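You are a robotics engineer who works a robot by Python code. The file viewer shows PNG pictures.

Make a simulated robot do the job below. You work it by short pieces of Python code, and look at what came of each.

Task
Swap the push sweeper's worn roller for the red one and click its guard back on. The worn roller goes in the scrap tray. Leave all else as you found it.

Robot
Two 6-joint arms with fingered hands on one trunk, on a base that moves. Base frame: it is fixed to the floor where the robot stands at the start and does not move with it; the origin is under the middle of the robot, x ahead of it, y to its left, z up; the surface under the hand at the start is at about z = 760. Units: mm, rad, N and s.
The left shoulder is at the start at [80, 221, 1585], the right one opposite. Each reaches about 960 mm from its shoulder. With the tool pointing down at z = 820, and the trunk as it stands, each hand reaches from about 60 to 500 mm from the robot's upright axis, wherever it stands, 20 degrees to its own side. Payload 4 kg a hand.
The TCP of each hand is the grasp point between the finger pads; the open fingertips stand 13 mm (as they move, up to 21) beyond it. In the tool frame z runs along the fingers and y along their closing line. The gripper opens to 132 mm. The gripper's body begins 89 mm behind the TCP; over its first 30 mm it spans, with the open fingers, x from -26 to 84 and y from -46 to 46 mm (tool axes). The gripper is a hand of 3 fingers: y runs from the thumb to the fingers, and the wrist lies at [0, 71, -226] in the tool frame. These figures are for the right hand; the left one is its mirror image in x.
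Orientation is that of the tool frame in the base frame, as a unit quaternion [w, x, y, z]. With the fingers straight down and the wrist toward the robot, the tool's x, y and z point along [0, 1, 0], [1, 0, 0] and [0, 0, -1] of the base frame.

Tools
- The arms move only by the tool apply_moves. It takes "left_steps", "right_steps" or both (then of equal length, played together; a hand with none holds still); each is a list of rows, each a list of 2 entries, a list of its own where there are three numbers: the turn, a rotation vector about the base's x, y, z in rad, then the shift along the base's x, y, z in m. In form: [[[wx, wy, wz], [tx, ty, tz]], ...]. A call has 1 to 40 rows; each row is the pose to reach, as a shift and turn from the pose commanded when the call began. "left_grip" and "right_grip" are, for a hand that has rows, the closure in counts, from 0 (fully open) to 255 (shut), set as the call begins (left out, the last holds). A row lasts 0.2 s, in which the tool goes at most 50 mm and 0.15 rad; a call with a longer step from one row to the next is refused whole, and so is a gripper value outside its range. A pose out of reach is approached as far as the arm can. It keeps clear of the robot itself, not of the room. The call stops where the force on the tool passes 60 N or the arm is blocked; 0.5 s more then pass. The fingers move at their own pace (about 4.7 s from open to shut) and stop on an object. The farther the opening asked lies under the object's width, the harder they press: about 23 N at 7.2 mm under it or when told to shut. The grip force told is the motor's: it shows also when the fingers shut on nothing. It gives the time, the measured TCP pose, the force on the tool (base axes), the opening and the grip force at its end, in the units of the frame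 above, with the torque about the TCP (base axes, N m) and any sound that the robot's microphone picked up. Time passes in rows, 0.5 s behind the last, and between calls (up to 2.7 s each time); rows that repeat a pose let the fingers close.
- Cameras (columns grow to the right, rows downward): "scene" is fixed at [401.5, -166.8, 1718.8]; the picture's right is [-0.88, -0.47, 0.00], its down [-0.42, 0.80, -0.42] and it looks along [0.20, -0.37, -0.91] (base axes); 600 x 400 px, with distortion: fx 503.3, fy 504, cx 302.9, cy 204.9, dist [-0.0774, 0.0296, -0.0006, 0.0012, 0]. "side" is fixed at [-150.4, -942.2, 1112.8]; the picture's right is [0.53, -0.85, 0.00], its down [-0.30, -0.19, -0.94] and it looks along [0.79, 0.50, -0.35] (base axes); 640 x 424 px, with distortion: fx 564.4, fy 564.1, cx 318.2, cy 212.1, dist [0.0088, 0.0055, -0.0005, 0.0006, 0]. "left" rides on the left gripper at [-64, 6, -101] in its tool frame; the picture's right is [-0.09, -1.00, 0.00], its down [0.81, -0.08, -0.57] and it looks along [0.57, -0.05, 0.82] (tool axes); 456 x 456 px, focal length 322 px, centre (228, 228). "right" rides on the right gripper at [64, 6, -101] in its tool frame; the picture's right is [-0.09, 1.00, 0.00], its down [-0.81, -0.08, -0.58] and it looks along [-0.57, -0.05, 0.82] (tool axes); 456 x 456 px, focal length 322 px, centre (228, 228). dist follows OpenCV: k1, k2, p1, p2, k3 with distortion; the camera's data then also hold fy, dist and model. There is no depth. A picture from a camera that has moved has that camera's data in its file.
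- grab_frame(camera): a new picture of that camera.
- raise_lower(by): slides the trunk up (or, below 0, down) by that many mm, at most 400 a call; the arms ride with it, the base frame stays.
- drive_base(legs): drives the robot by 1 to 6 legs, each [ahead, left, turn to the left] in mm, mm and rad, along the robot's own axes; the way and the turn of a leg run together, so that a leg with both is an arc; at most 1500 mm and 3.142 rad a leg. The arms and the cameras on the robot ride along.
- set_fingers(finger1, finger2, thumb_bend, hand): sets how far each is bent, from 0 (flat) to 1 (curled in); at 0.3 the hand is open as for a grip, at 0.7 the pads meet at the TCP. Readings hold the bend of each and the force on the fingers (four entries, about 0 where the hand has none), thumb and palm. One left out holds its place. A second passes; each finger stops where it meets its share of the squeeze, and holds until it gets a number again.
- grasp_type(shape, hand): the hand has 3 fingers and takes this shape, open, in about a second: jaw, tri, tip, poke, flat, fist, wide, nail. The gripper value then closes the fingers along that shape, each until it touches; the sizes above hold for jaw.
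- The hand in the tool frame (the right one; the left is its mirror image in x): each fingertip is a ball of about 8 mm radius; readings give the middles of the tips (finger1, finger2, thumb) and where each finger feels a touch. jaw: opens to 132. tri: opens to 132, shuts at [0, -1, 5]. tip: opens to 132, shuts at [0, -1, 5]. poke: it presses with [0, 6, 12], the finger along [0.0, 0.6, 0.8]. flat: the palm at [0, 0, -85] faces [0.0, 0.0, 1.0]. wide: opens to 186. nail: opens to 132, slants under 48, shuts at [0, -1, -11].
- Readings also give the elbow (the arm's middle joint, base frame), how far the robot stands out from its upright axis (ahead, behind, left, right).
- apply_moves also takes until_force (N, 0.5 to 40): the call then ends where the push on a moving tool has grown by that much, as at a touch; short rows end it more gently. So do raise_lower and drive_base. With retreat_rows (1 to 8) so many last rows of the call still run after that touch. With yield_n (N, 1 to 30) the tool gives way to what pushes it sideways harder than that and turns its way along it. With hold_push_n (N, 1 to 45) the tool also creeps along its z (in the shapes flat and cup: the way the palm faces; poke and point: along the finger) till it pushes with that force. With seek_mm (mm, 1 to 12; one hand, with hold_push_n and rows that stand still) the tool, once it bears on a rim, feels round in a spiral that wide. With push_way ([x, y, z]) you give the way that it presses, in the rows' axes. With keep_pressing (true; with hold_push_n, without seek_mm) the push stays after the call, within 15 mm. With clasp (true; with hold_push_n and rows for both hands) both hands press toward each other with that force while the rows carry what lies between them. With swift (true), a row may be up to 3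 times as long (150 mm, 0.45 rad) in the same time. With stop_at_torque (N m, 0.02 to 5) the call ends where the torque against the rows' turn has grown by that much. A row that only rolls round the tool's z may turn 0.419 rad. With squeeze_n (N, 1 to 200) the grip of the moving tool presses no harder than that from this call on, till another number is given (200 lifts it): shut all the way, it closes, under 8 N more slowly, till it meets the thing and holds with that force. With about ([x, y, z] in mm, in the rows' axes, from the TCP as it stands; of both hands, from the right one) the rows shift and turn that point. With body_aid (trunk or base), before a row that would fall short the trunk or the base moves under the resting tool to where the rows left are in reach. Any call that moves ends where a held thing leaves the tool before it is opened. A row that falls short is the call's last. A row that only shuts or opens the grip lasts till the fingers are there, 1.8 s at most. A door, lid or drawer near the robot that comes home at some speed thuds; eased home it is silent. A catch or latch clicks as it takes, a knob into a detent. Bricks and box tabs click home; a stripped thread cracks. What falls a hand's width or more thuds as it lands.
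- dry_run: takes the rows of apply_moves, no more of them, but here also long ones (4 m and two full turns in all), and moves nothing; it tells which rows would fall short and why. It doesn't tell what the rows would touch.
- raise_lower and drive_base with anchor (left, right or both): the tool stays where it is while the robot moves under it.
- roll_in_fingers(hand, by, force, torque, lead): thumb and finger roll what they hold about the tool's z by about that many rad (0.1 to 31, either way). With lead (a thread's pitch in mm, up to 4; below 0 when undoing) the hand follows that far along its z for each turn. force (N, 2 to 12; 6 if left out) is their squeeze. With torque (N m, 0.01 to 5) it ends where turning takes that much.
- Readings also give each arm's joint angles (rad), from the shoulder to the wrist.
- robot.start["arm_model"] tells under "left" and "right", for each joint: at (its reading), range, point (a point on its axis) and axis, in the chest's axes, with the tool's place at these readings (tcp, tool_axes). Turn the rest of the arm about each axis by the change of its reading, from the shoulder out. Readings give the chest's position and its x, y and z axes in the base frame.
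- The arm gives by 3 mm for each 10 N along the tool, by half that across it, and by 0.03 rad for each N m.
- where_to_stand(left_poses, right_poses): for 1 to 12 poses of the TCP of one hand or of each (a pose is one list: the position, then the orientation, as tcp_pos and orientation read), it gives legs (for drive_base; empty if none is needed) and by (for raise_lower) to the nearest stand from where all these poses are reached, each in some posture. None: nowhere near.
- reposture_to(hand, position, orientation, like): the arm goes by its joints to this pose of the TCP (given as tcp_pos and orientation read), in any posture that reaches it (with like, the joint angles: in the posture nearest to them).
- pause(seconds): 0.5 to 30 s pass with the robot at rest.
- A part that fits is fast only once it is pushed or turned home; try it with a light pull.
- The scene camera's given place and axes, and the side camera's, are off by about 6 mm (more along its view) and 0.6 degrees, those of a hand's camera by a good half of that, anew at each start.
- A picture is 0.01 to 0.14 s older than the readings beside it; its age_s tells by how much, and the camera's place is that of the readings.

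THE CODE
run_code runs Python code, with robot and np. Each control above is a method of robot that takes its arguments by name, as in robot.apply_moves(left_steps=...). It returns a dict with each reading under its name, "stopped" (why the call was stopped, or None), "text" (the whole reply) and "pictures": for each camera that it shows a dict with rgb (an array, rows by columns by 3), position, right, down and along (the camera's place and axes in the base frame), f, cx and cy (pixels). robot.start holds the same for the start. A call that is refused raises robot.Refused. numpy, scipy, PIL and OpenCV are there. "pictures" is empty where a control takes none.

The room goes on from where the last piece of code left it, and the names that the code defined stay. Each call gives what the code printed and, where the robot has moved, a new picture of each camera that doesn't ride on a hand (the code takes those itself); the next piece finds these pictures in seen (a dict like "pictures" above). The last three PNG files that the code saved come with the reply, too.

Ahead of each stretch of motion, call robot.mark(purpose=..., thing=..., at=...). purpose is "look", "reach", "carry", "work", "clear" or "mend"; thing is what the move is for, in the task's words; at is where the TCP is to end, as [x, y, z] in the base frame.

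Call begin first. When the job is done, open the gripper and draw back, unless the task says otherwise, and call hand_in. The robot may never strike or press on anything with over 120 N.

Request:
begin()

```text
The code runs in /workdir/runs/start0.
t: 0.0
left_tcp_pos: [566.0, -43.5, 987.7]
left_orientation: [-0.001, 0.707, 0.708, 0.0]
left_force: [0.2, 0.5, -0.3]
left_torque: [-0.02, 0.03, -0.02]
left_grip_width: 131.9
left_gripper_force: 0.1
left_shape: jaw
left_bend: [0.3, 0.3, 0.3]
left_finger forces: [0.0, 0.0, 0.1, 0.1, 0.1, 0.0]
left_fingertips: [[-11.7, 74.6, 5.1], [11.8, 74.2, 4.8], [0.1, -74.9, 4.5]]
left_joint angles: [-0.445, 0.815, 0.0, 0.45, 0.295, -1.897, 0.449]
left_elbow: [347.9, 93.2, 1355.0]
right_tcp_pos: [387.5, -413.7, 889.0]
right_orientation: [-0.001, 0.708, 0.707, 0.0]
right_force: [1.2, 0.2, -0.9]
right_torque: [0.04, -0.02, 0.01]
right_grip_width: 132.1
right_gripper_force: 0.0
right_shape: jaw
right_bend: [0.3, 0.3, 0.3]
right_finger forces: [0.0, 0.1, 0.0, 0.1, 0.1, 0.1]
right_fingertips: [[12.1, 74.0, 5.5], [-11.6, 74.4, 5.2], [0.1, -75.0, 3.9]]
right_joint angles: [0.473, 0.148, 0.0, 1.229, -0.326, -1.998, -0.513]
right_elbow: [162.4, -262.6, 1218.7]
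trunk travel left (down, up): [-837.0, 3.0]
robot x, y, heading: [1.3, 0.7, -0.004]
stands out: [702.0, 290.0, 314.0, 468.0]
chest position: [4.0, -3.1, 1585.7]
chest axes: [[1.0, 0.0, -0.0027], [0.0, 1.0, 0.0012], [0.0027, -0.0012, 1.0]]
at 0 s; pictures: scene, side
```

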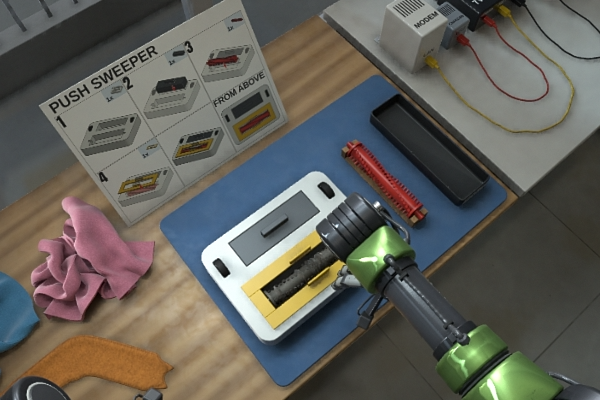

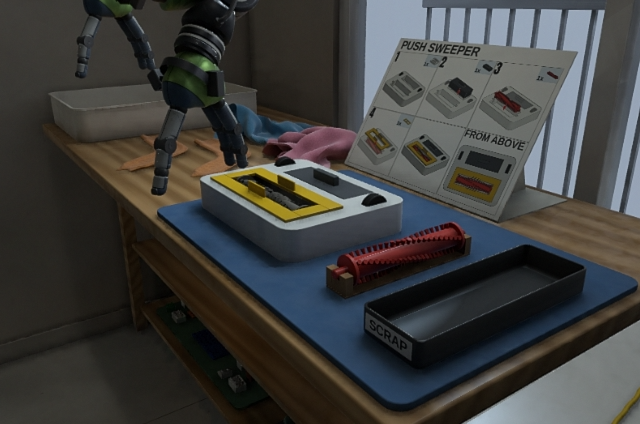

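```python
from PIL import Image
import cv2
print(robot.start.keys())
P=robot.start['pictures']
for k in P: print(k,{a:(b if a!='rgb' else b.shape) for a,b in P[k].items()})
def crop(p,box,s,name):
    im=Image.fromarray(p['rgb'] if isinstance(p,dict) else p).crop(box)
    im=im.resize((im.width*s,im.height*s),Image.BICUBIC); im.save(name)
crop(P['scene'],(30,0,300,230),5,'card.png')
crop(P['side'],(340,30,590,230),5,'card2.png')
r=robot.grab_frame(camera='right')
print(r.keys())
print(r['text'])
```

```text
dict_keys(['stopped', 'text', 't', 'left_tcp_pos', 'left_orientation', 'left_force', 'left_torque', 'left_grip_width', 'left_gripper_force', 'left_shape', 'left_bend', 'left_finger forces', 'left_fingertips', 'left_joint angles', 'left_elbow', 'right_tcp_pos', 'right_orientation', 'right_force', 'right_torque', 'right_grip_width', 'right_gripper_force', 'right_shape', 'right_bend', 'right_finger forces', 'right_fingertips', 'right_joint angles', 'right_elbow', 'trunk travel left (down, up)', 'robot x, y, heading', 'stands out', 'chest position', 'chest axes', 'pictures', 'arm_model'])
scene {'position': array([ 401.5, -166.8, 1718.8]), 'right': array([-0.8847, -0.4662,  0.    ]), 'down': array([-0.4225,  0.8018, -0.4227]), 'along': array([ 0.197 , -0.374 , -0.9063]), 'f': 503.3, 'cx': 302.9, 'cy': 204.9, 'fy': 504.0, 'dist': array([-0.0774,  0.0296, -0.0006,  0.0012,  0.    ]), 'model': 'radial', 'age_s': 0.059, 'rgb': (400, 600, 3)}
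right {'position': array([ 393.6, -349.3,  989.6]), 'right': array([ 0.9958, -0.0918, -0.0021]), 'down': array([-0.0741, -0.8152,  0.5743]), 'along': array([-0.0544, -0.5718, -0.8186]), 'f': 322.0, 'cx': 228.0, 'cy': 228.0, 'age_s': 0.047, 'rgb': (456, 456, 3)}
left {'position': array([ 571.1, -109.7, 1088.8]), 'right': array([-0.9957, -0.093 ,  0.0018]), 'down': array([-0.0749,  0.8133,  0.5769]), 'along': array([-0.0552,  0.5743, -0.8168]), 'f': 322.0, 'cx': 228.0, 'cy': 228.0, 'age_s': 0.025, 'rgb': (456, 456, 3)}
side {'position': array([-150.4, -942.2, 1112.8]), 'right': array([ 0.5322, -0.8466,  0.    ]), 'down': array([-0.2971, -0.1868, -0.9364]), 'along': array([ 0.7928,  0.4983, -0.351 ]), 'f': 564.4, 'cx': 318.2, 'cy': 212.1, 'fy': 564.1, 'dist': array([ 0.0088,  0.0055, -0.0005,  0.0006,  0.    ]), 'model': 'radial', 'age_s': 0.083, 'rgb': (424, 640, 3)}
dict_keys(['stopped', 'text', 'taken', 'pictures'])
taken
at 0 s; pictures: card.png, card2.png
```

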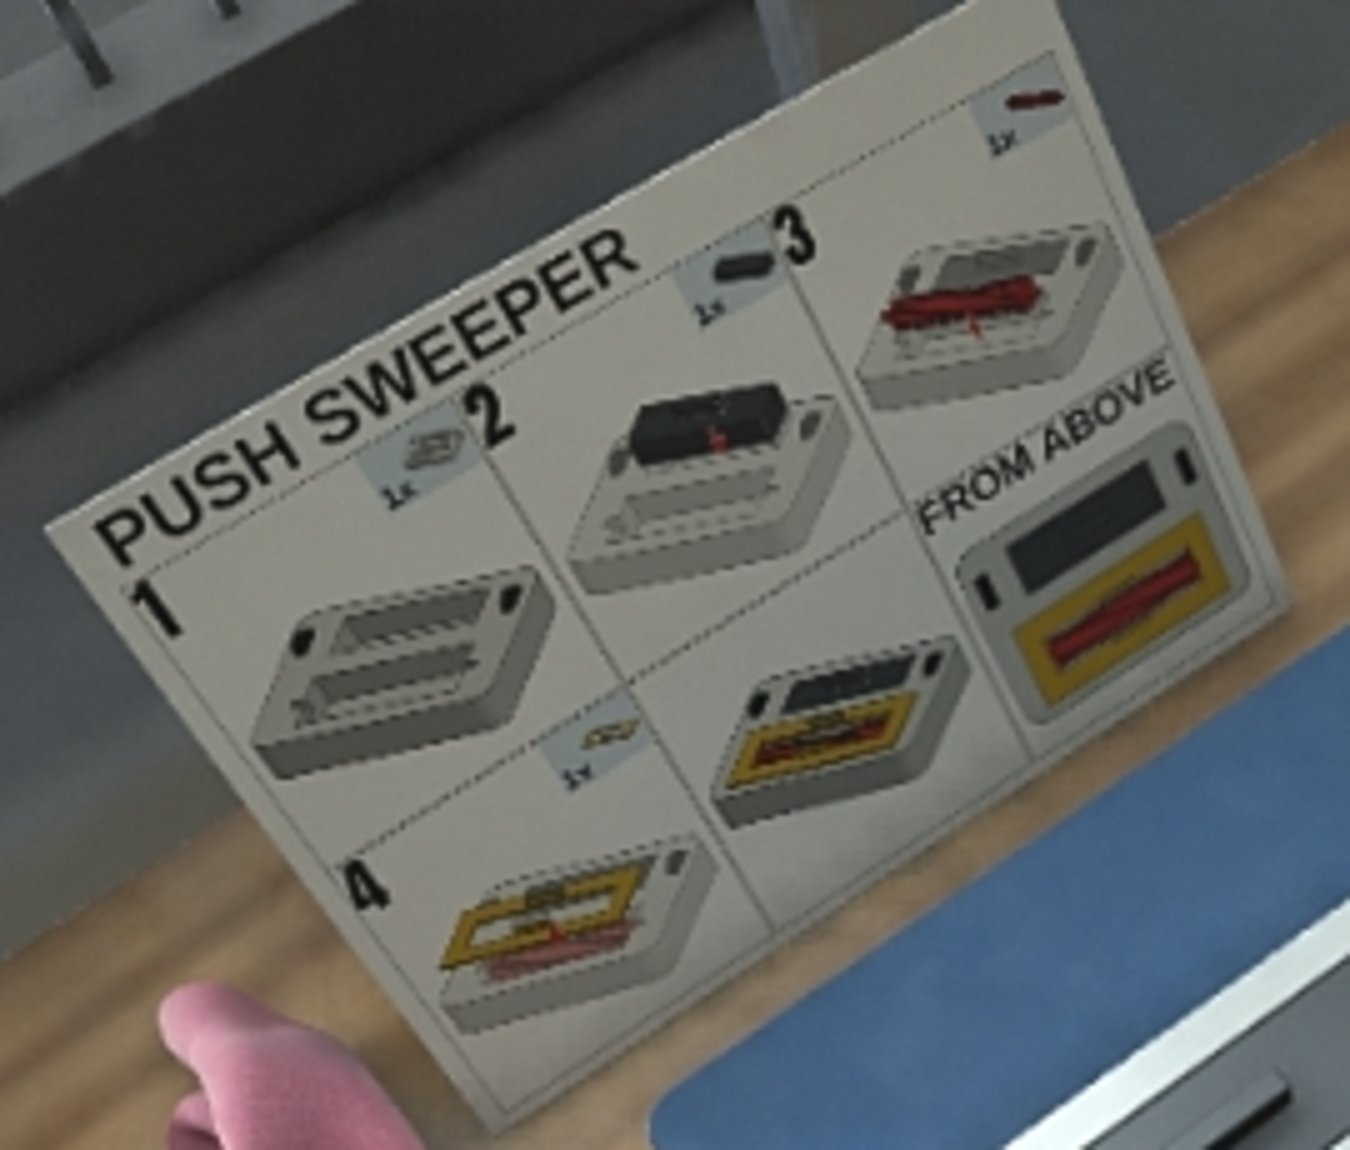

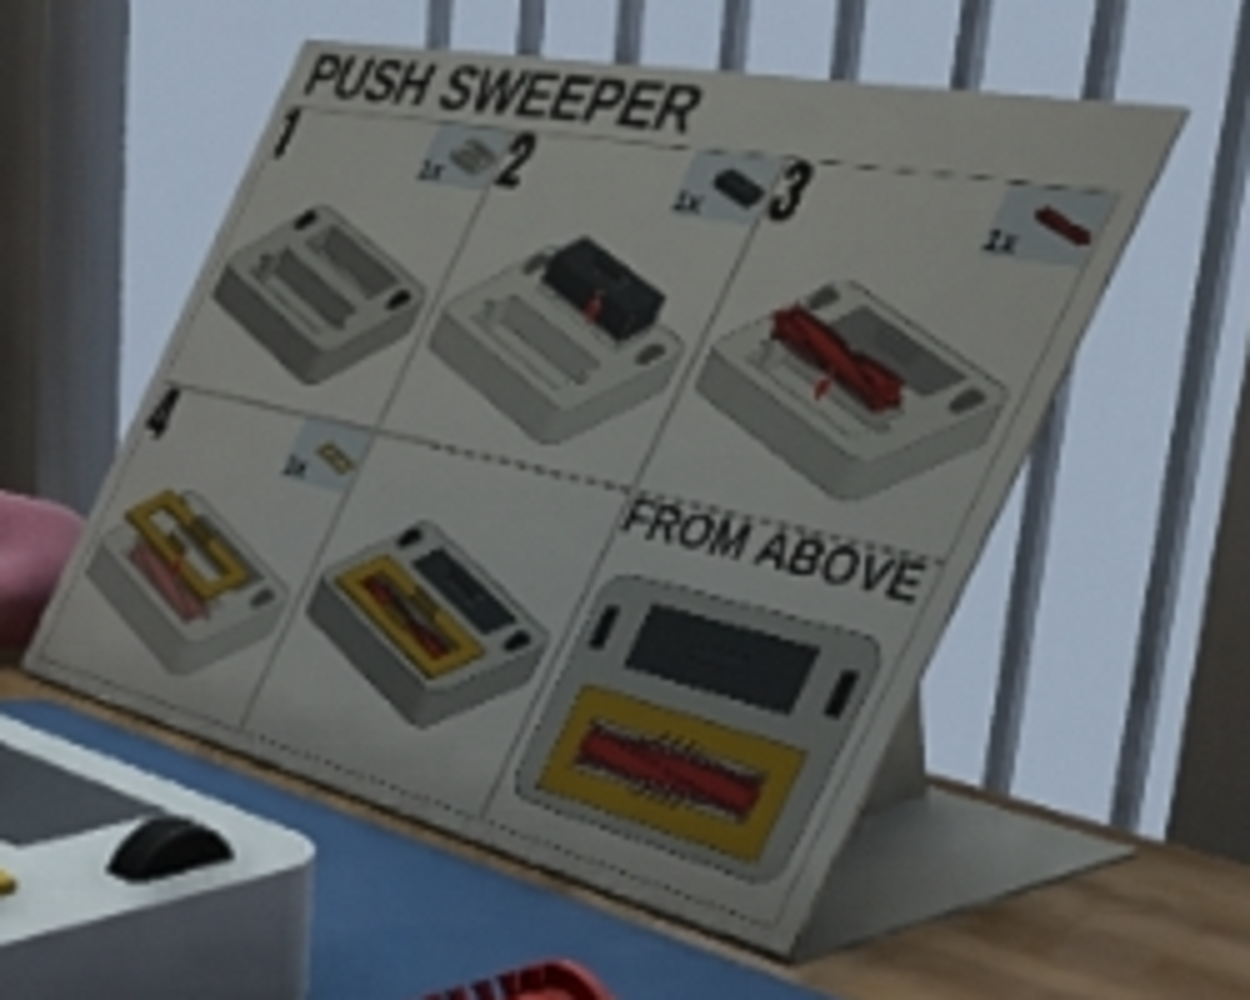

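```python
crop(P['scene'],(180,120,440,360),5,'a.png')
crop(P['side'],(180,140,490,320),5,'b.png')
crop(P['right'],(0,0,456,456),3,'c.png')
```

```text
at 0 s; pictures: a.png, b.png, c.png
```

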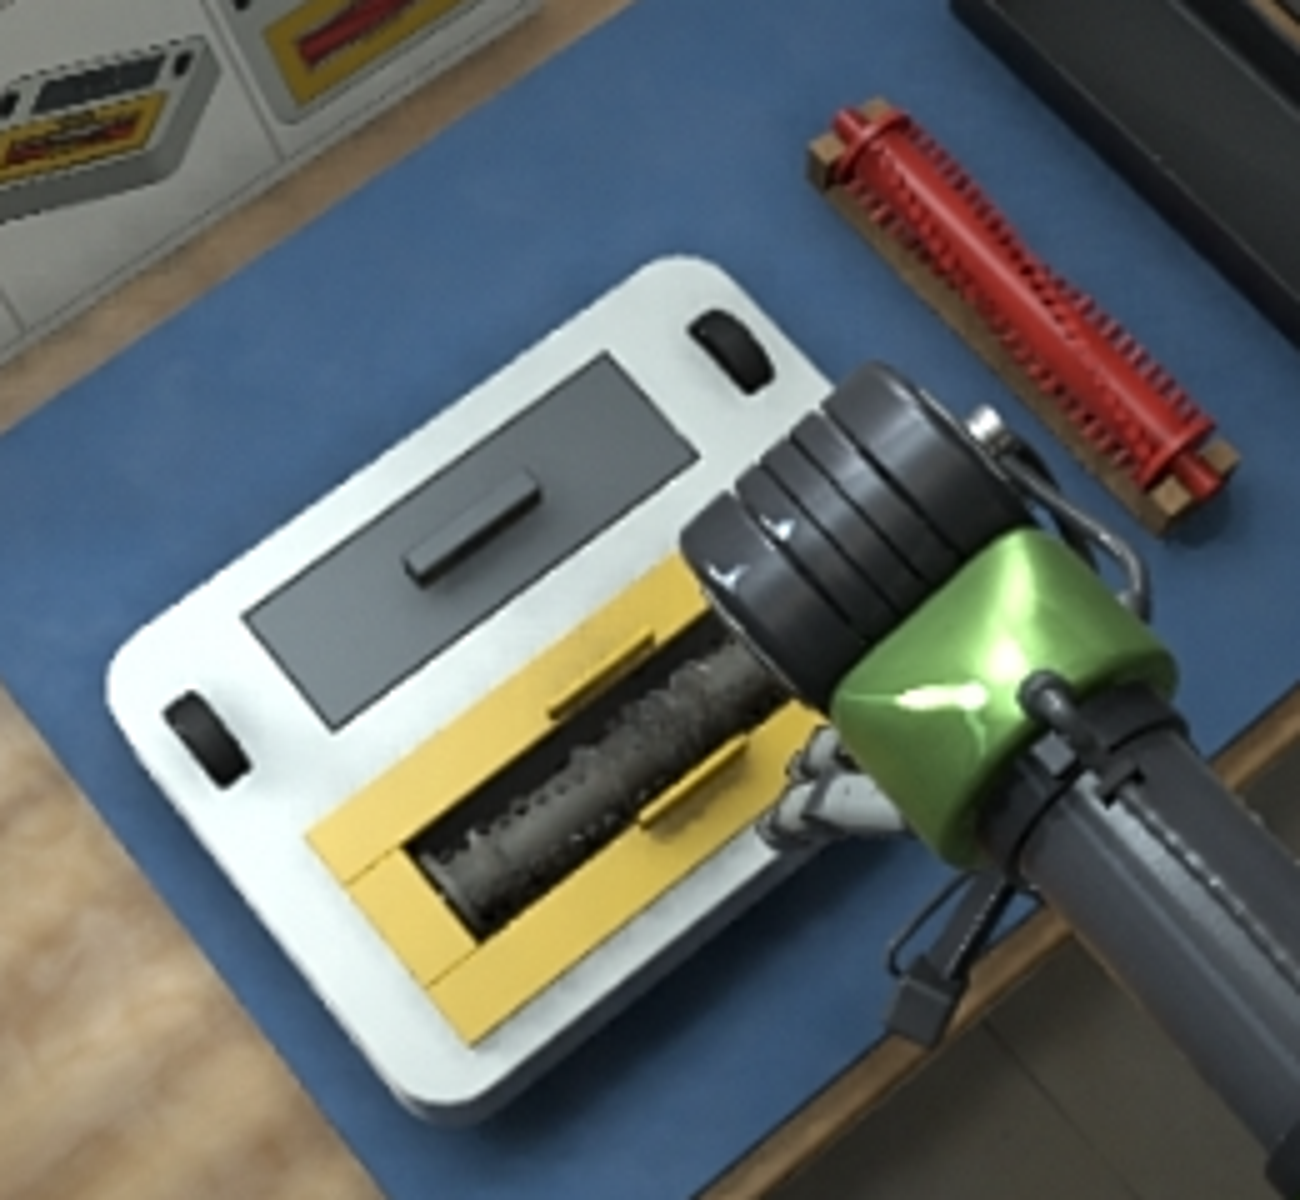

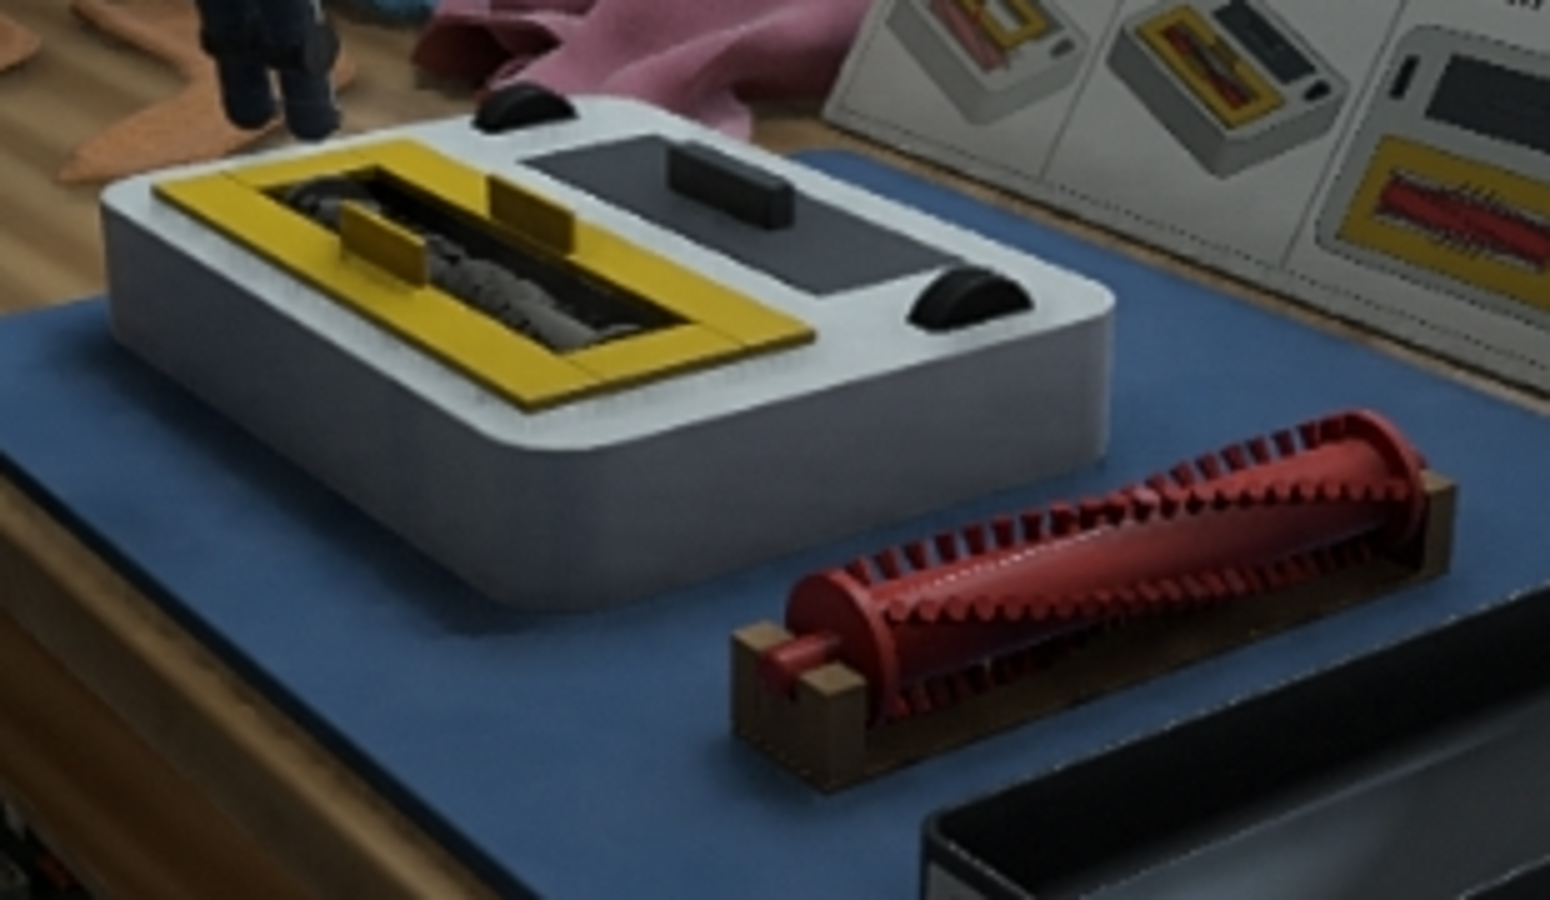

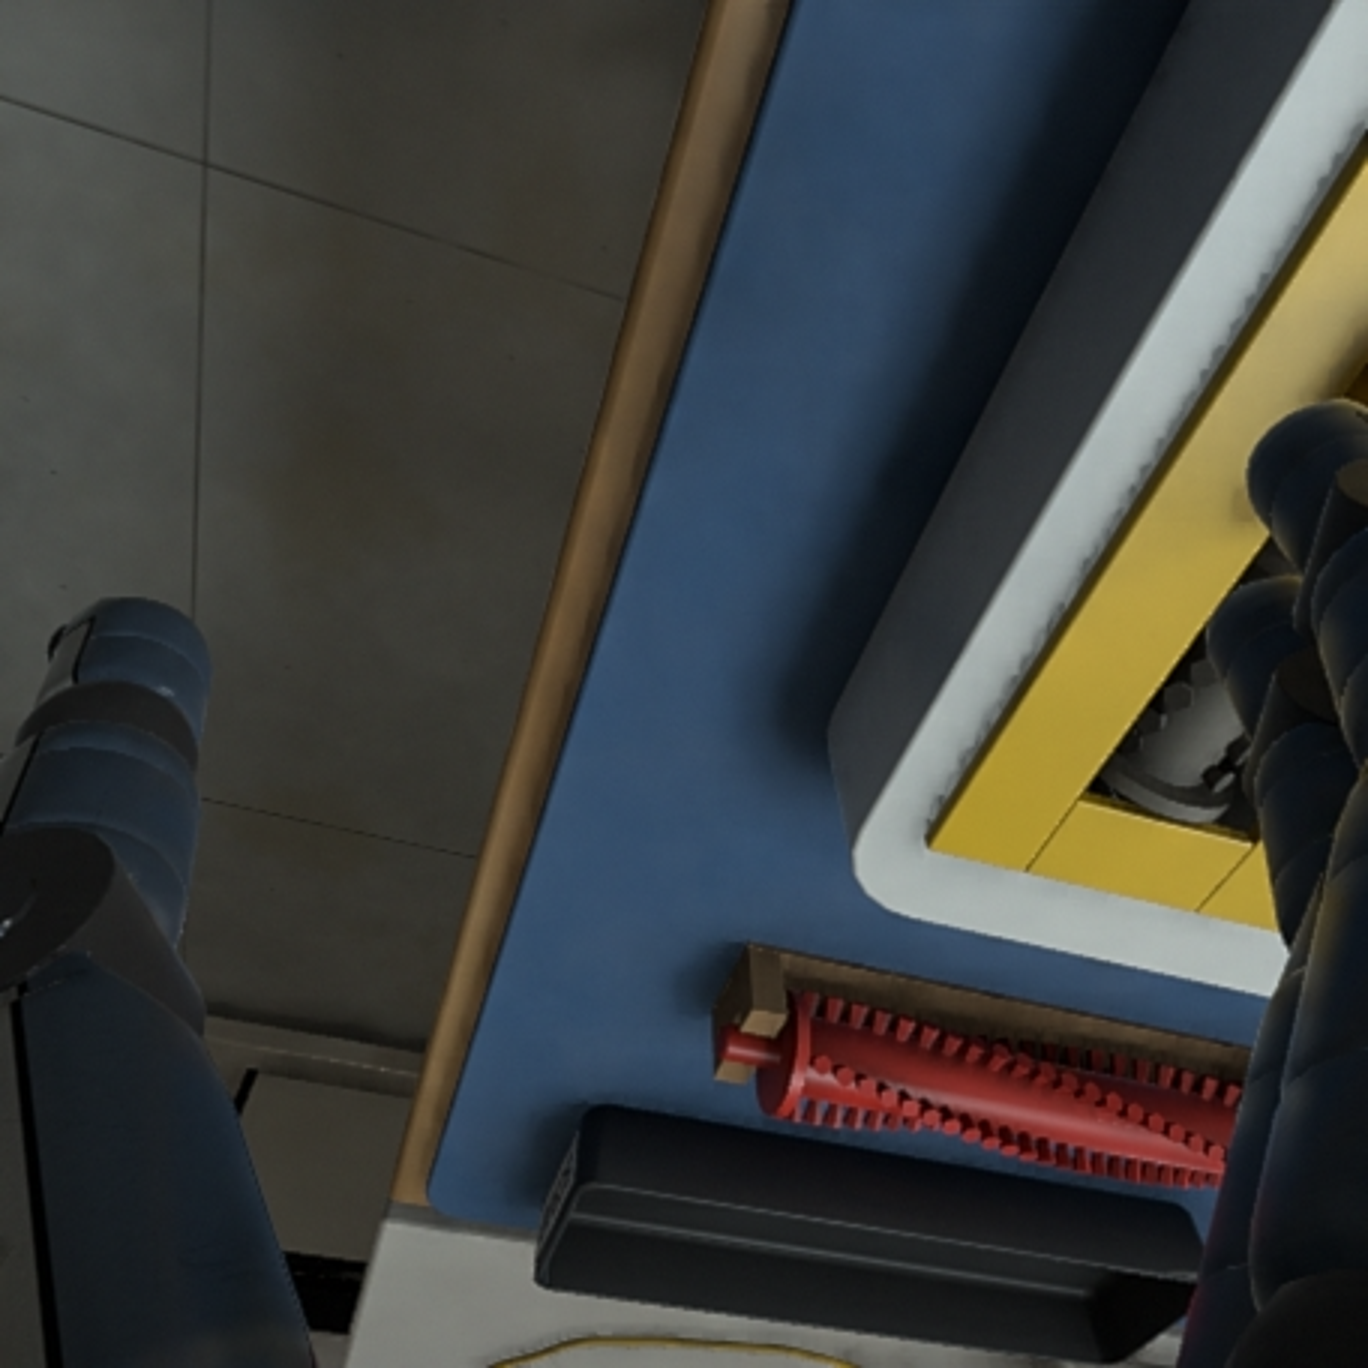

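```python
from scipy.spatial.transform import Rotation as Rot
np.set_printoptions(precision=2,suppress=True,linewidth=150)
def Kof(p): return np.array([[p['f'],0,p['cx']],[0,p.get('fy',p['f']),p['cy']],[0,0,1.]])
def Rof(p): return np.array([p['right'],p['down'],p['along']],float)
def ray(p,uv):
    d=np.array(p.get('dist',np.zeros(5)),float)
    n=cv2.undistortPoints(np.array([[uv]],float),Kof(p),d)[0,0]
    v=Rof(p).T@np.array([n[0],n[1],1]); return np.array(p['position'],float),v/np.linalg.norm(v)
def onz(p,uv,z):
    o,v=ray(p,uv); return o+v*(z-o[2])/v[2]
def proj(p,X):
    X=np.atleast_2d(np.array(X,float)); c=(X-p['position'])@Rof(p).T
    uv,_=cv2.projectPoints(c,np.zeros(3),np.zeros(3),Kof(p),np.array(p.get('dist',np.zeros(5)),float)); return uv[:,0]
def tri(*obs):
    A=np.zeros((3,3));b=np.zeros(3);rs=[ray(p,uv) for p,uv in obs]
    for o,v in rs:
        M=np.eye(3)-np.outer(v,v);A+=M;b+=M@o
    X=np.linalg.solve(A,b)
    return X,[round(float(np.linalg.norm(np.cross(X-o,v))),1) for o,v in rs]
def cp(box,s): return lambda u,v:(box[0]+(u+.5)/s-.5,box[1]+(v+.5)/s-.5)
a=cp((180,120),5);b=cp((180,140),5);c=cp((0,0),3)
S,D,R=P['scene'],P['side'],P['right']
print('guard near-left',tri((S,a(470,1045)),(D,b(153,187))))
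print('guard far-left',tri((S,a(304,836)),(D,b(410,138))))
print('guard near-right',tri((R,c(930,848)),(D,b(527,403))))
print('inner near-left',tri((S,a(480,943)),(D,b(256,187))))
print('inner far-left',tri((S,a(402,846)),(D,b(378,165))))
print('inner near-right',tri((R,c(1080,797)),(D,b(558,354))))
print('inner far-right',tri((R,c(1255,843)),(D,b(690,321))))
print('near tab top L',tri((S,a(640,820)),(D,b(342,202))))
print('near tab top R',tri((S,a(745,737)),(D,b(424,236))))
print('far tab top L',tri((S,a(550,711)),(D,b(490,176))))
print('far tab top R',tri((S,a(652,631)),(D,b(574,210))))
print('bin corners',tri((S,a(242,617)),(D,b(660,135))),tri((S,a(334,731)),(D,b(518,160))),tri((S,a(699,456)),(D,b(820,296))))
print('red pin near',tri((S,a(1212,488)),(D,b(772,668)),(R,c(725,1045))))
print('stand near corner top',tri((S,a(1172,515)),(D,b(732,632)),(R,c(748,1012))))
crop(P['left'],(0,0,456,456),2,'c.png')
crop(P['scene'],(325,80,510,240),7,'a.png')
crop(P['side'],(310,200,610,380),5,'b.png')
```

```text
guard near-left (array([ 528.89, -297.87,  832.12]), [0.7, 0.7])
guard far-left (array([ 619.5 , -336.41,  832.81]), [2.0, 2.0])
guard near-right (array([ 437.31, -516.52,  827.54]), [2.6, 2.6])
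inner near-left (array([ 543.19, -331.05,  833.75]), [0.9, 0.9])
inner far-left (array([ 585.64, -349.25,  833.51]), [1.3, 1.3])
inner near-right (array([ 470.35, -503.57,  828.33]), [3.3, 3.3])
inner far-right (array([ 513.  , -521.77,  828.53]), [3.5, 3.5])
near tab top L (array([ 511.96, -394.05,  847.15]), [0.8, 0.8])
near tab top R (array([ 493.2 , -439.59,  848.53]), [1.8, 1.8])
far tab top L (array([ 560.37, -415.73,  846.57]), [1.5, 1.5])
far tab top R (array([ 542.06, -460.8 ,  847.15]), [2.0, 2.0])
bin corners (array([ 685.28, -400.14,  827.43]), [2.3, 2.3]) (array([ 630.67, -376.5 ,  828.31]), [1.3, 1.3]) (array([ 561.7 , -539.34,  827.72]), [1.2, 1.2])
red pin near (array([ 380.  , -630.41,  800.6 ]), [2.8, 2.4, 3.6])
stand near corner top (array([ 389.36, -612.39,  801.51]), [2.1, 3.0, 3.5])
at 0 s; pictures: c.png, a.png, b.png
```

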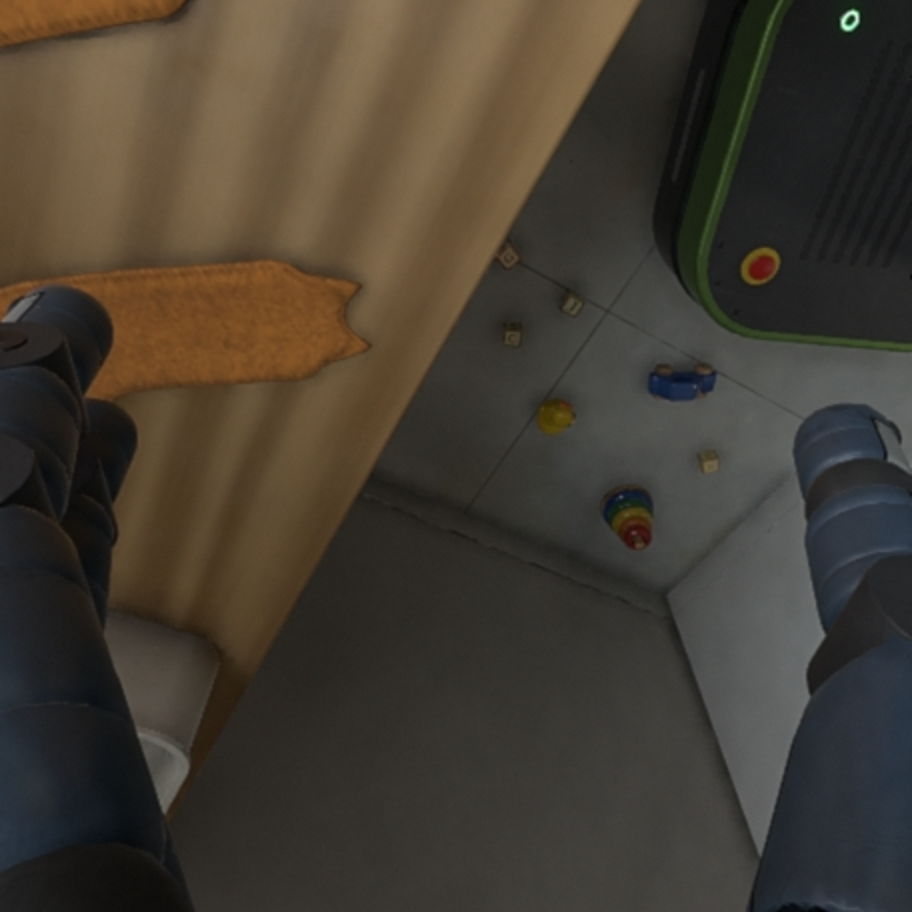

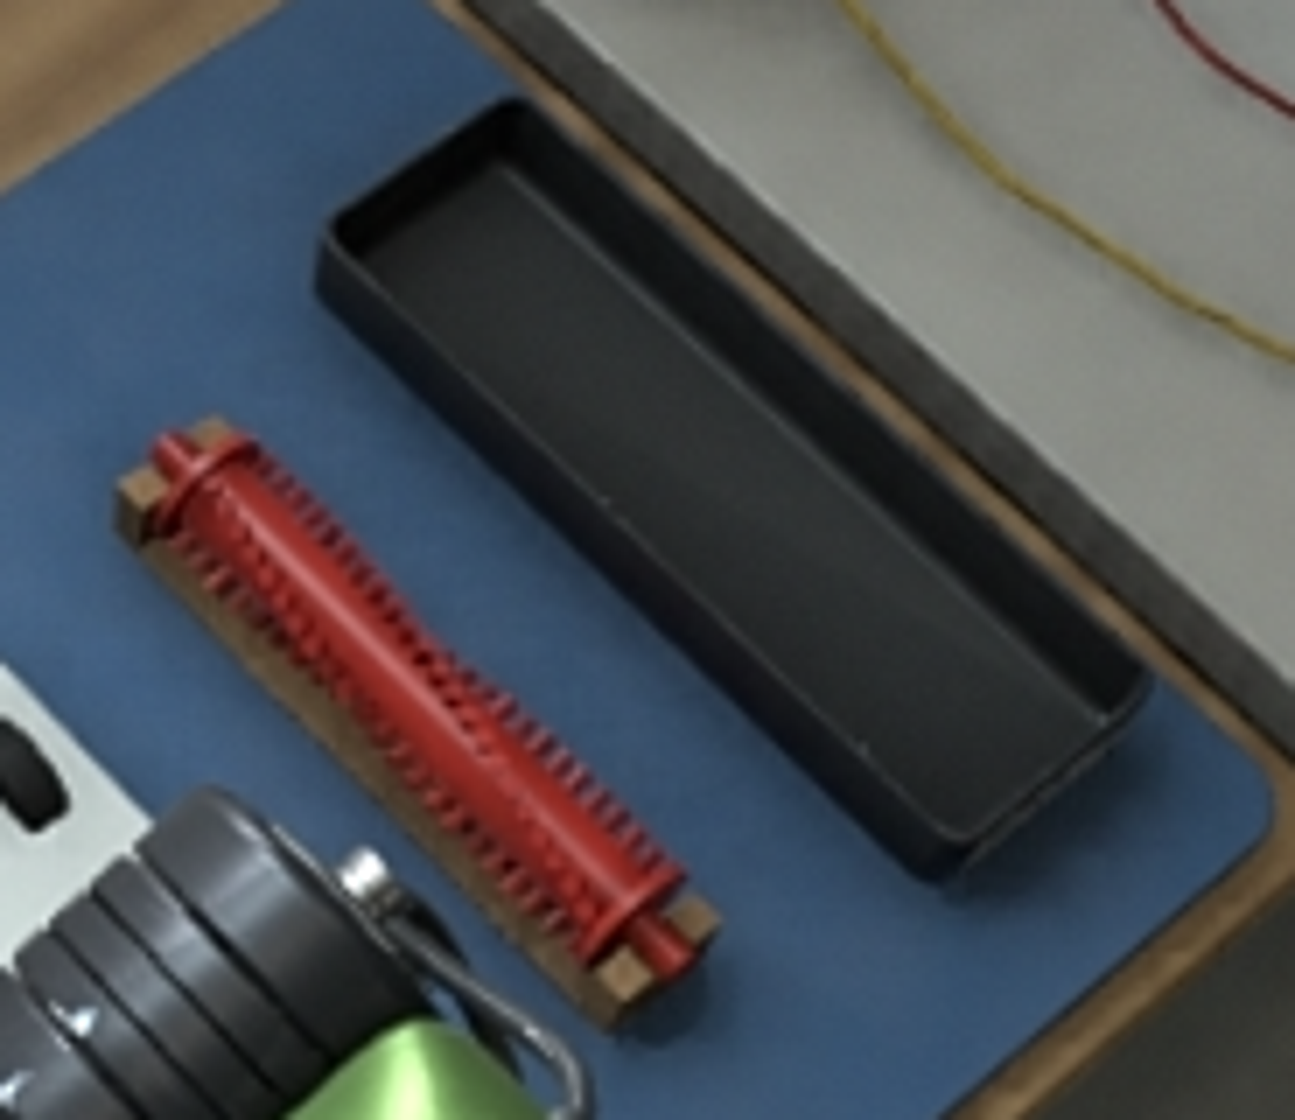

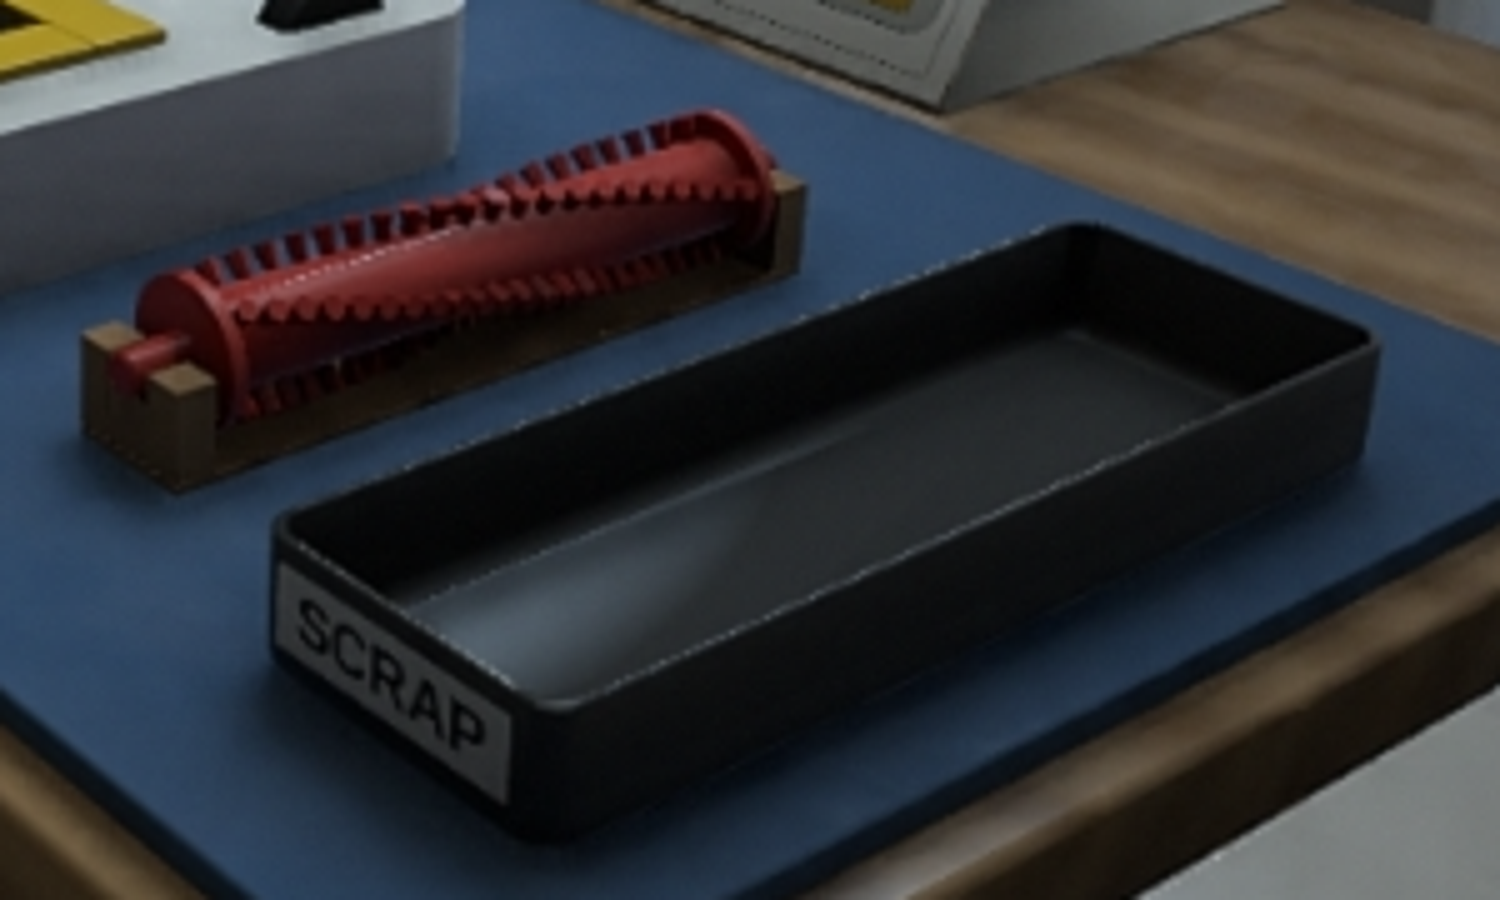

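```python
a2=cp((325,80),7);b2=cp((310,200),5)
print('tray top corners')
for sa,sb in [((325,232),(1090,222)),((515,98),(1378,338)),((1150,678),(548,712)),((955,842),(275,522))]:
    print(tri((S,a2(*sa)),(D,b2(*sb))))
print('stand', tri((S,a2(620,1003)),(D,b2(82,333))), tri((S,a2(720,918)),(D,b2(180,394))), tri((S,a2(213,415)),(D,b2(806,183))))
print('stand foot', tri((S,a2(608,1032)),(D,b2(82,435))))
def ortho(p,z,x0,x1,y0,y1,s=2,name=None,grid=50,gain=1):
    # picture: up = +x, left = +y
    xs=np.arange(x1,x0,-1/s); ys=np.arange(y1,y0,-1/s)
    X,Y=np.meshgrid(xs,ys,indexing='ij')
    uv=proj(p,np.stack([X.ravel(),Y.ravel(),np.full(X.size,z)],1)).reshape(X.shape+(2,)).astype(np.float32)
    im=cv2.remap(p['rgb'],uv[...,0],uv[...,1],cv2.INTER_CUBIC)
    im=np.clip(im.astype(float)*gain,0,255).astype(np.uint8)
    if grid:
        for x in np.arange(np.ceil(x0/grid)*grid,x1,grid):
            for y in np.arange(np.ceil(y0/grid)*grid,y1,grid):
                cv2.drawMarker(im,(int((y1-y)*s),int((x1-x)*s)),(0,255,0),cv2.MARKER_CROSS,7,1)
            cv2.putText(im,str(int(x)),(0,int((x1-x)*s)),0,0.45,(0,255,0),1)
        for y in np.arange(np.ceil(y0/grid)*grid,y1,grid): cv2.putText(im,str(int(y)),(int((y1-y)*s)-15,12),0,0.45,(0,255,0),1)
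    if name: Image.fromarray(im).save(name)
    return im
ortho(S,768,200,900,-950,-50,1.5,'a.png')
print(robot.start['arm_model']['right'])
```

```text
tray top corners
(array([ 572.17, -810.48,  810.71]), [2.9, 2.9])
(array([ 539.4 , -885.69,  810.54]), [2.1, 2.1])
(array([ 289.33, -779.04,  808.78]), [0.1, 0.1])
(array([ 323.11, -701.66,  809.37]), [1.2, 1.2])
stand (array([ 389.86, -612.72,  803.33]), [1.2, 1.2]) (array([ 374.2 , -650.05,  803.63]), [0.8, 0.8]) (array([ 575.07, -735.35,  804.61]), [1.6, 1.6])
stand foot (array([ 388.47, -614.81,  776.48]), [0.2, 0.2])
{'at': [0.47298, 0.14905, 0.0, 1.22958, -0.32673, -1.9977, -0.51313], 'range': [[-1.8675, 1.8675], [-1.15192, 2.16421], [0.0, 0.0], [0.03491, 2.56563], [-2.86234, 2.86234], [-2.00713, 2.00713], [-3.00197, 3.00197]], 'point': [[75.4, -218.8, 104.2], [75.7, -218.9, 0.6], [90.9, -226.7, -110.6], [159.7, -261.8, -364.3], [249.0, -307.5, -422.2], [452.4, -411.6, -465.9], [407.6, -411.6, -519.7]], 'axis': [[0.0027, -0.0012, -1.0], [-0.4555, -0.8902, -0.0002], [0.0, 0.0, 0.0], [-0.4555, -0.8902, -0.0002], [0.8744, -0.4474, -0.1881], [-0.3777, -0.8707, 0.3151], [-0.6393, -0.0009, -0.7689]], 'slides': [False, False, False, False, False, False, False], 'tcp': [382.7, -411.9, -691.8], 'tool_axes': [[0.0002, 1.0, -0.0014], [1.0, -0.0002, 0.0045], [0.0045, -0.0014, -1.0]]}
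at 0 s; pictures: a.png
```

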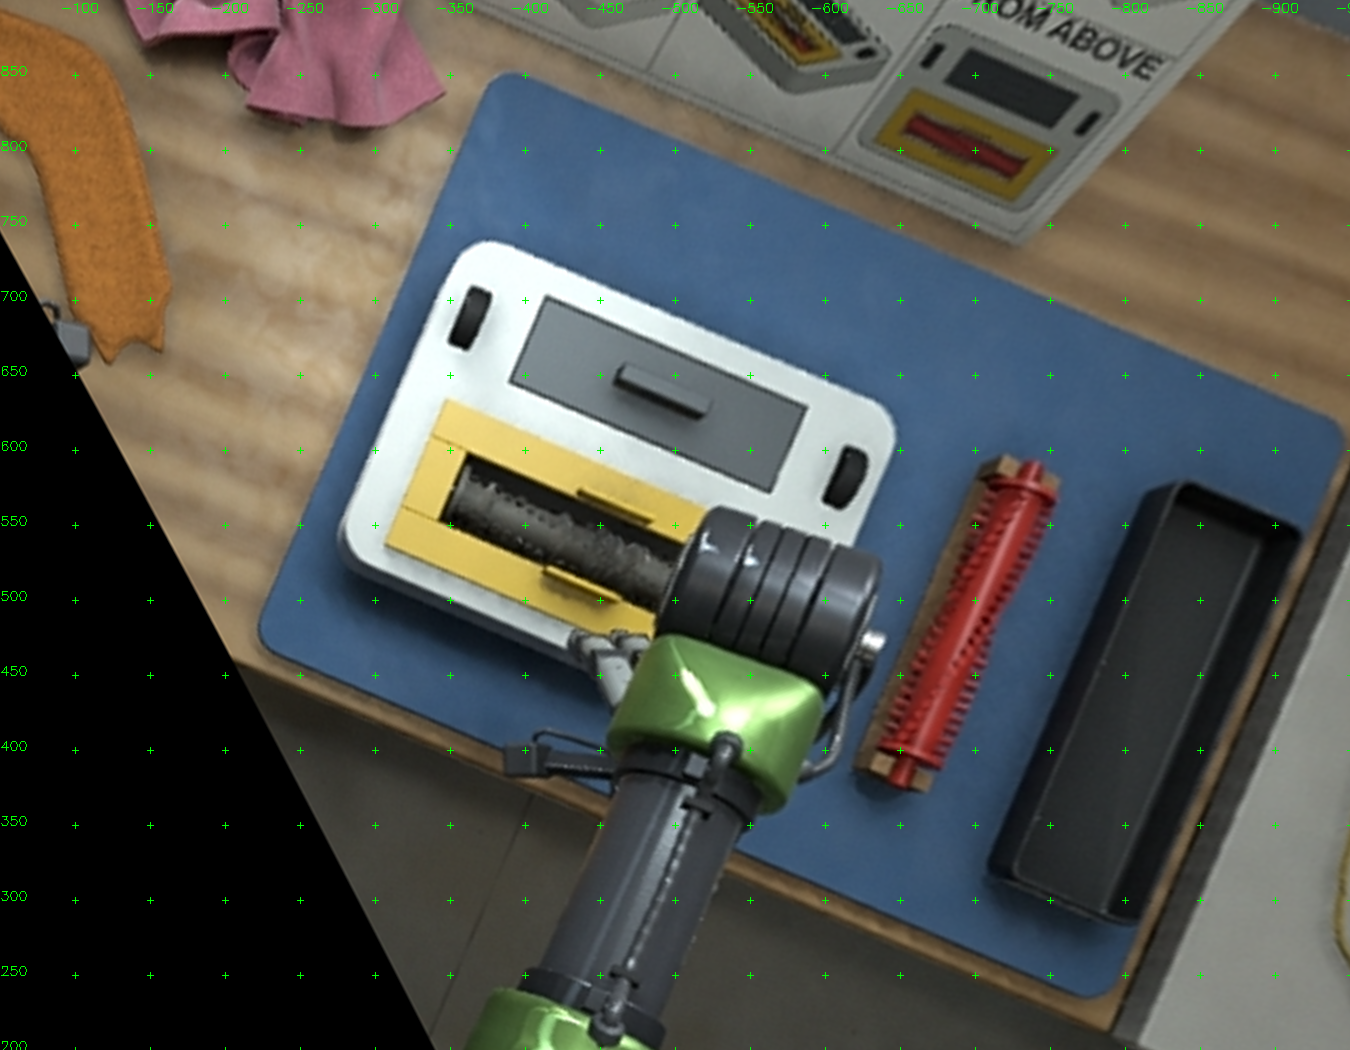

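```python
from scipy.optimize import least_squares
R0=np.array([[0,1,0],[1,0,0],[0,0,-1.]]).T
def Ry(deg): return Rot.from_euler('z',deg,degrees=True).as_matrix()@R0
def q_of(Rm): q=Rot.from_matrix(Rm).as_quat(); return [q[3],q[0],q[1],q[2]]
def R_of(q): return Rot.from_quat([q[1],q[2],q[3],q[0]]).as_matrix()
AM=robot.start['arm_model']
def fk(q,hand='right',pts=False):
    m=AM[hand];Rm=np.eye(3);t=np.zeros(3);PP=[]
    for i in range(7):
        ax=np.array(m['axis'][i]);p=np.array(m['point'][i]);PP.append(Rm@p+t)
        if np.linalg.norm(ax)<.5: continue
        Ri=Rot.from_rotvec(ax/np.linalg.norm(ax)*(q[i]-m['at'][i])).as_matrix()
        t=t+Rm@(p-Ri@p);Rm=Rm@Ri
    out=(Rm@np.array(m['tcp'])+t,Rm@np.array(m['tool_axes']).T)
    return out+(np.array(PP),) if pts else out
idx=[0,1,3,4,5,6]
def ik(pos,Rm,q0,chest,hand='right'):
    m=AM[hand];lo=np.array(m['range'])[idx,0];hi=np.array(m['range'])[idx,1]
    def f(x):
        q=np.zeros(7);q[idx]=x;p,Rr=fk(q,hand)
        return np.r_[p+chest-pos,200*Rot.from_matrix(Rr@Rm.T).as_rotvec()]
    s=least_squares(f,np.clip(np.array(q0)[idx],lo+1e-4,hi-1e-4),bounds=(lo,hi))
    q=np.zeros(7);q[idx]=s.x;return q,np.linalg.norm(s.fun)
ch0=np.array(robot.start['chest position'])
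poses={'guardhi':([527,-427,920],-23),'guard':([527,-427,840],-23),'roller':([527,-427,800],-23),'parkhi':([600,-230,900],67),'park':([600,-230,785],67),'redhi':([481,-674,900],67),'red':([481,-674,800],67),'trayhi':([431,-794,900],67),'tray':([431,-794,795],67),'park2':([650,-770,790],-23)}
for dz in [0,-100,-150,-200,-300]:
    print('dz',dz)
    q=robot.start['right_joint angles']
    for k,(p,y) in poses.items():
        q,e=ik(np.array(p),Ry(y),q,ch0+[0,0,dz]);print('  ',k,q,round(e,1))
print(robot.where_to_stand(right_poses=[list(p)+q_of(Ry(y)) for k,(p,y) in poses.items() if k!='park2'])['text'])
```

```text
dz 0
   guardhi [ 0.43  0.68  0.    0.48 -0.02 -1.85 -0.02] 0.0
   guard [ 0.43  0.7   0.    0.21 -0.02 -1.5  -0.02] 31.8
   roller [ 0.43  0.65  0.    0.21 -0.02 -1.39 -0.02] 52.3
   parkhi [-0.1   0.69  0.    0.39 -0.6  -1.48 -0.88] 0.0
   park [-0.09  0.63  0.    0.21 -0.65 -1.11 -0.7 ] 57.1
   redhi [ 0.74  0.78  0.    0.21 -0.87 -0.9  -1.38] 13.6
   red [ 0.76  0.66  0.    0.21 -1.02 -0.69 -1.16] 68.9
   trayhi [ 0.94  0.81  0.    0.21 -0.92 -0.7  -1.47] 48.5
   tray [ 0.96  0.69  0.    0.21 -1.13 -0.54 -1.21] 108.2
   park2 [ 0.75  0.79  0.    0.21 -0.23 -1.06 -0.22] 230.4
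dz -100
   guardhi [ 0.43  0.92  0.    0.23 -0.02 -2.01 -0.02] 41.1
   guard [ 0.43  0.61  0.    0.66 -0.02 -1.97 -0.03] 0.0
   roller [ 0.43  0.78  0.    0.21 -0.02 -1.68 -0.02] 4.2
   parkhi [-0.11  0.99  0.    0.03 -0.6  -1.58 -0.9 ] 39.8
   park [-0.1   0.75  0.    0.21 -0.61 -1.37 -0.82] 4.8
   redhi [ 0.73  0.59  0.    0.88 -0.69 -1.28 -1.77] 0.0
   red [ 0.74  0.78  0.    0.21 -0.87 -0.9  -1.38] 13.6
   trayhi [ 0.93  0.95  0.    0.21 -0.78 -0.91 -1.68] 5.4
   tray [ 0.95  0.8   0.    0.21 -0.93 -0.69 -1.46] 51.0
   park2 [ 0.75  0.89  0.    0.21 -0.22 -1.21 -0.25] 182.6
dz -150
   guardhi [ 0.43  0.33  0.    1.36 -0.02 -2.01 -0.04] 100.1
   guard [ 0.43  0.77  0.    0.45 -0.02 -2.01 -0.03] 28.5
   roller [ 0.43  0.6   0.    0.7  -0.02 -2.01 -0.03] 2.4
   parkhi [-0.1   0.48  0.    1.21 -0.66 -1.99 -1.25] 0.0
   park [-0.1   0.56  0.    0.74 -0.6  -1.67 -1.01] 0.0
   redhi [ 0.73  0.57  0.    1.07 -0.66 -1.41 -1.87] 0.0
   red [ 0.73  0.67  0.    0.58 -0.74 -1.12 -1.61] 0.0
   trayhi [ 0.93  0.81  0.    0.63 -0.66 -1.14 -1.91] 0.0
   tray [ 0.94  0.87  0.    0.21 -0.85 -0.79 -1.57] 27.5
   park2 [ 0.74  0.95  0.    0.21 -0.22 -1.3  -0.26] 162.5
dz -200
   guardhi [ 0.43  0.22  0.    1.63 -0.03 -2.01 -0.04] 127.2
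   guard [ 0.43  1.04  0.    0.03 -0.02 -1.95 -0.02] 45.8
   roller [ 0.43  0.99  0.    0.03 -0.02 -1.85 -0.02] 32.6
   parkhi [-0.11  1.12  0.    0.03 -0.61 -1.81 -1.02] 70.8
   park [-0.11  0.97  0.    0.03 -0.6  -1.55 -0.88] 34.5
   redhi [ 0.72  1.15  0.    0.03 -0.73 -1.27 -1.65] 57.0
   red [ 0.73  1.01  0.    0.03 -0.8  -1.06 -1.49] 26.4
   trayhi [ 0.93  1.17  0.    0.03 -0.72 -1.04 -1.77] 23.3
   tray [ 0.93  0.94  0.    0.21 -0.78 -0.9  -1.67] 7.3
   park2 [ 0.74  1.01  0.    0.21 -0.22 -1.39 -0.28] 145.0
dz -300
   guardhi [ 0.43  0.13  0.    1.95 -0.03 -2.01 -0.05] 173.7
   guard [ 0.43  0.19  0.    1.71 -0.03 -2.01 -0.05] 137.0
   roller [ 0.43  0.25  0.    1.54 -0.02 -2.01 -0.04] 116.9
   parkhi [-0.11  0.44  0.    1.63 -0.81 -2.01 -1.58] 63.0
   park [-0.1   0.47  0.    1.32 -0.69 -2.01 -1.33] 13.1
   redhi [ 0.73  0.64  0.    1.39 -0.66 -1.72 -2.11] 0.0
   red [ 0.73  0.57  0.    1.21 -0.65 -1.52 -1.96] 0.0
   trayhi [ 0.93  0.8   0.    1.09 -0.59 -1.51 -2.18] 0.0
   tray [ 0.93  0.77  0.    0.83 -0.62 -1.27 -2.02] 0.0
   park2 [ 0.74  1.13  0.    0.21 -0.22 -1.58 -0.31] 117.6
legs: None
by: None
at 0 s; pictures: scene, side
```

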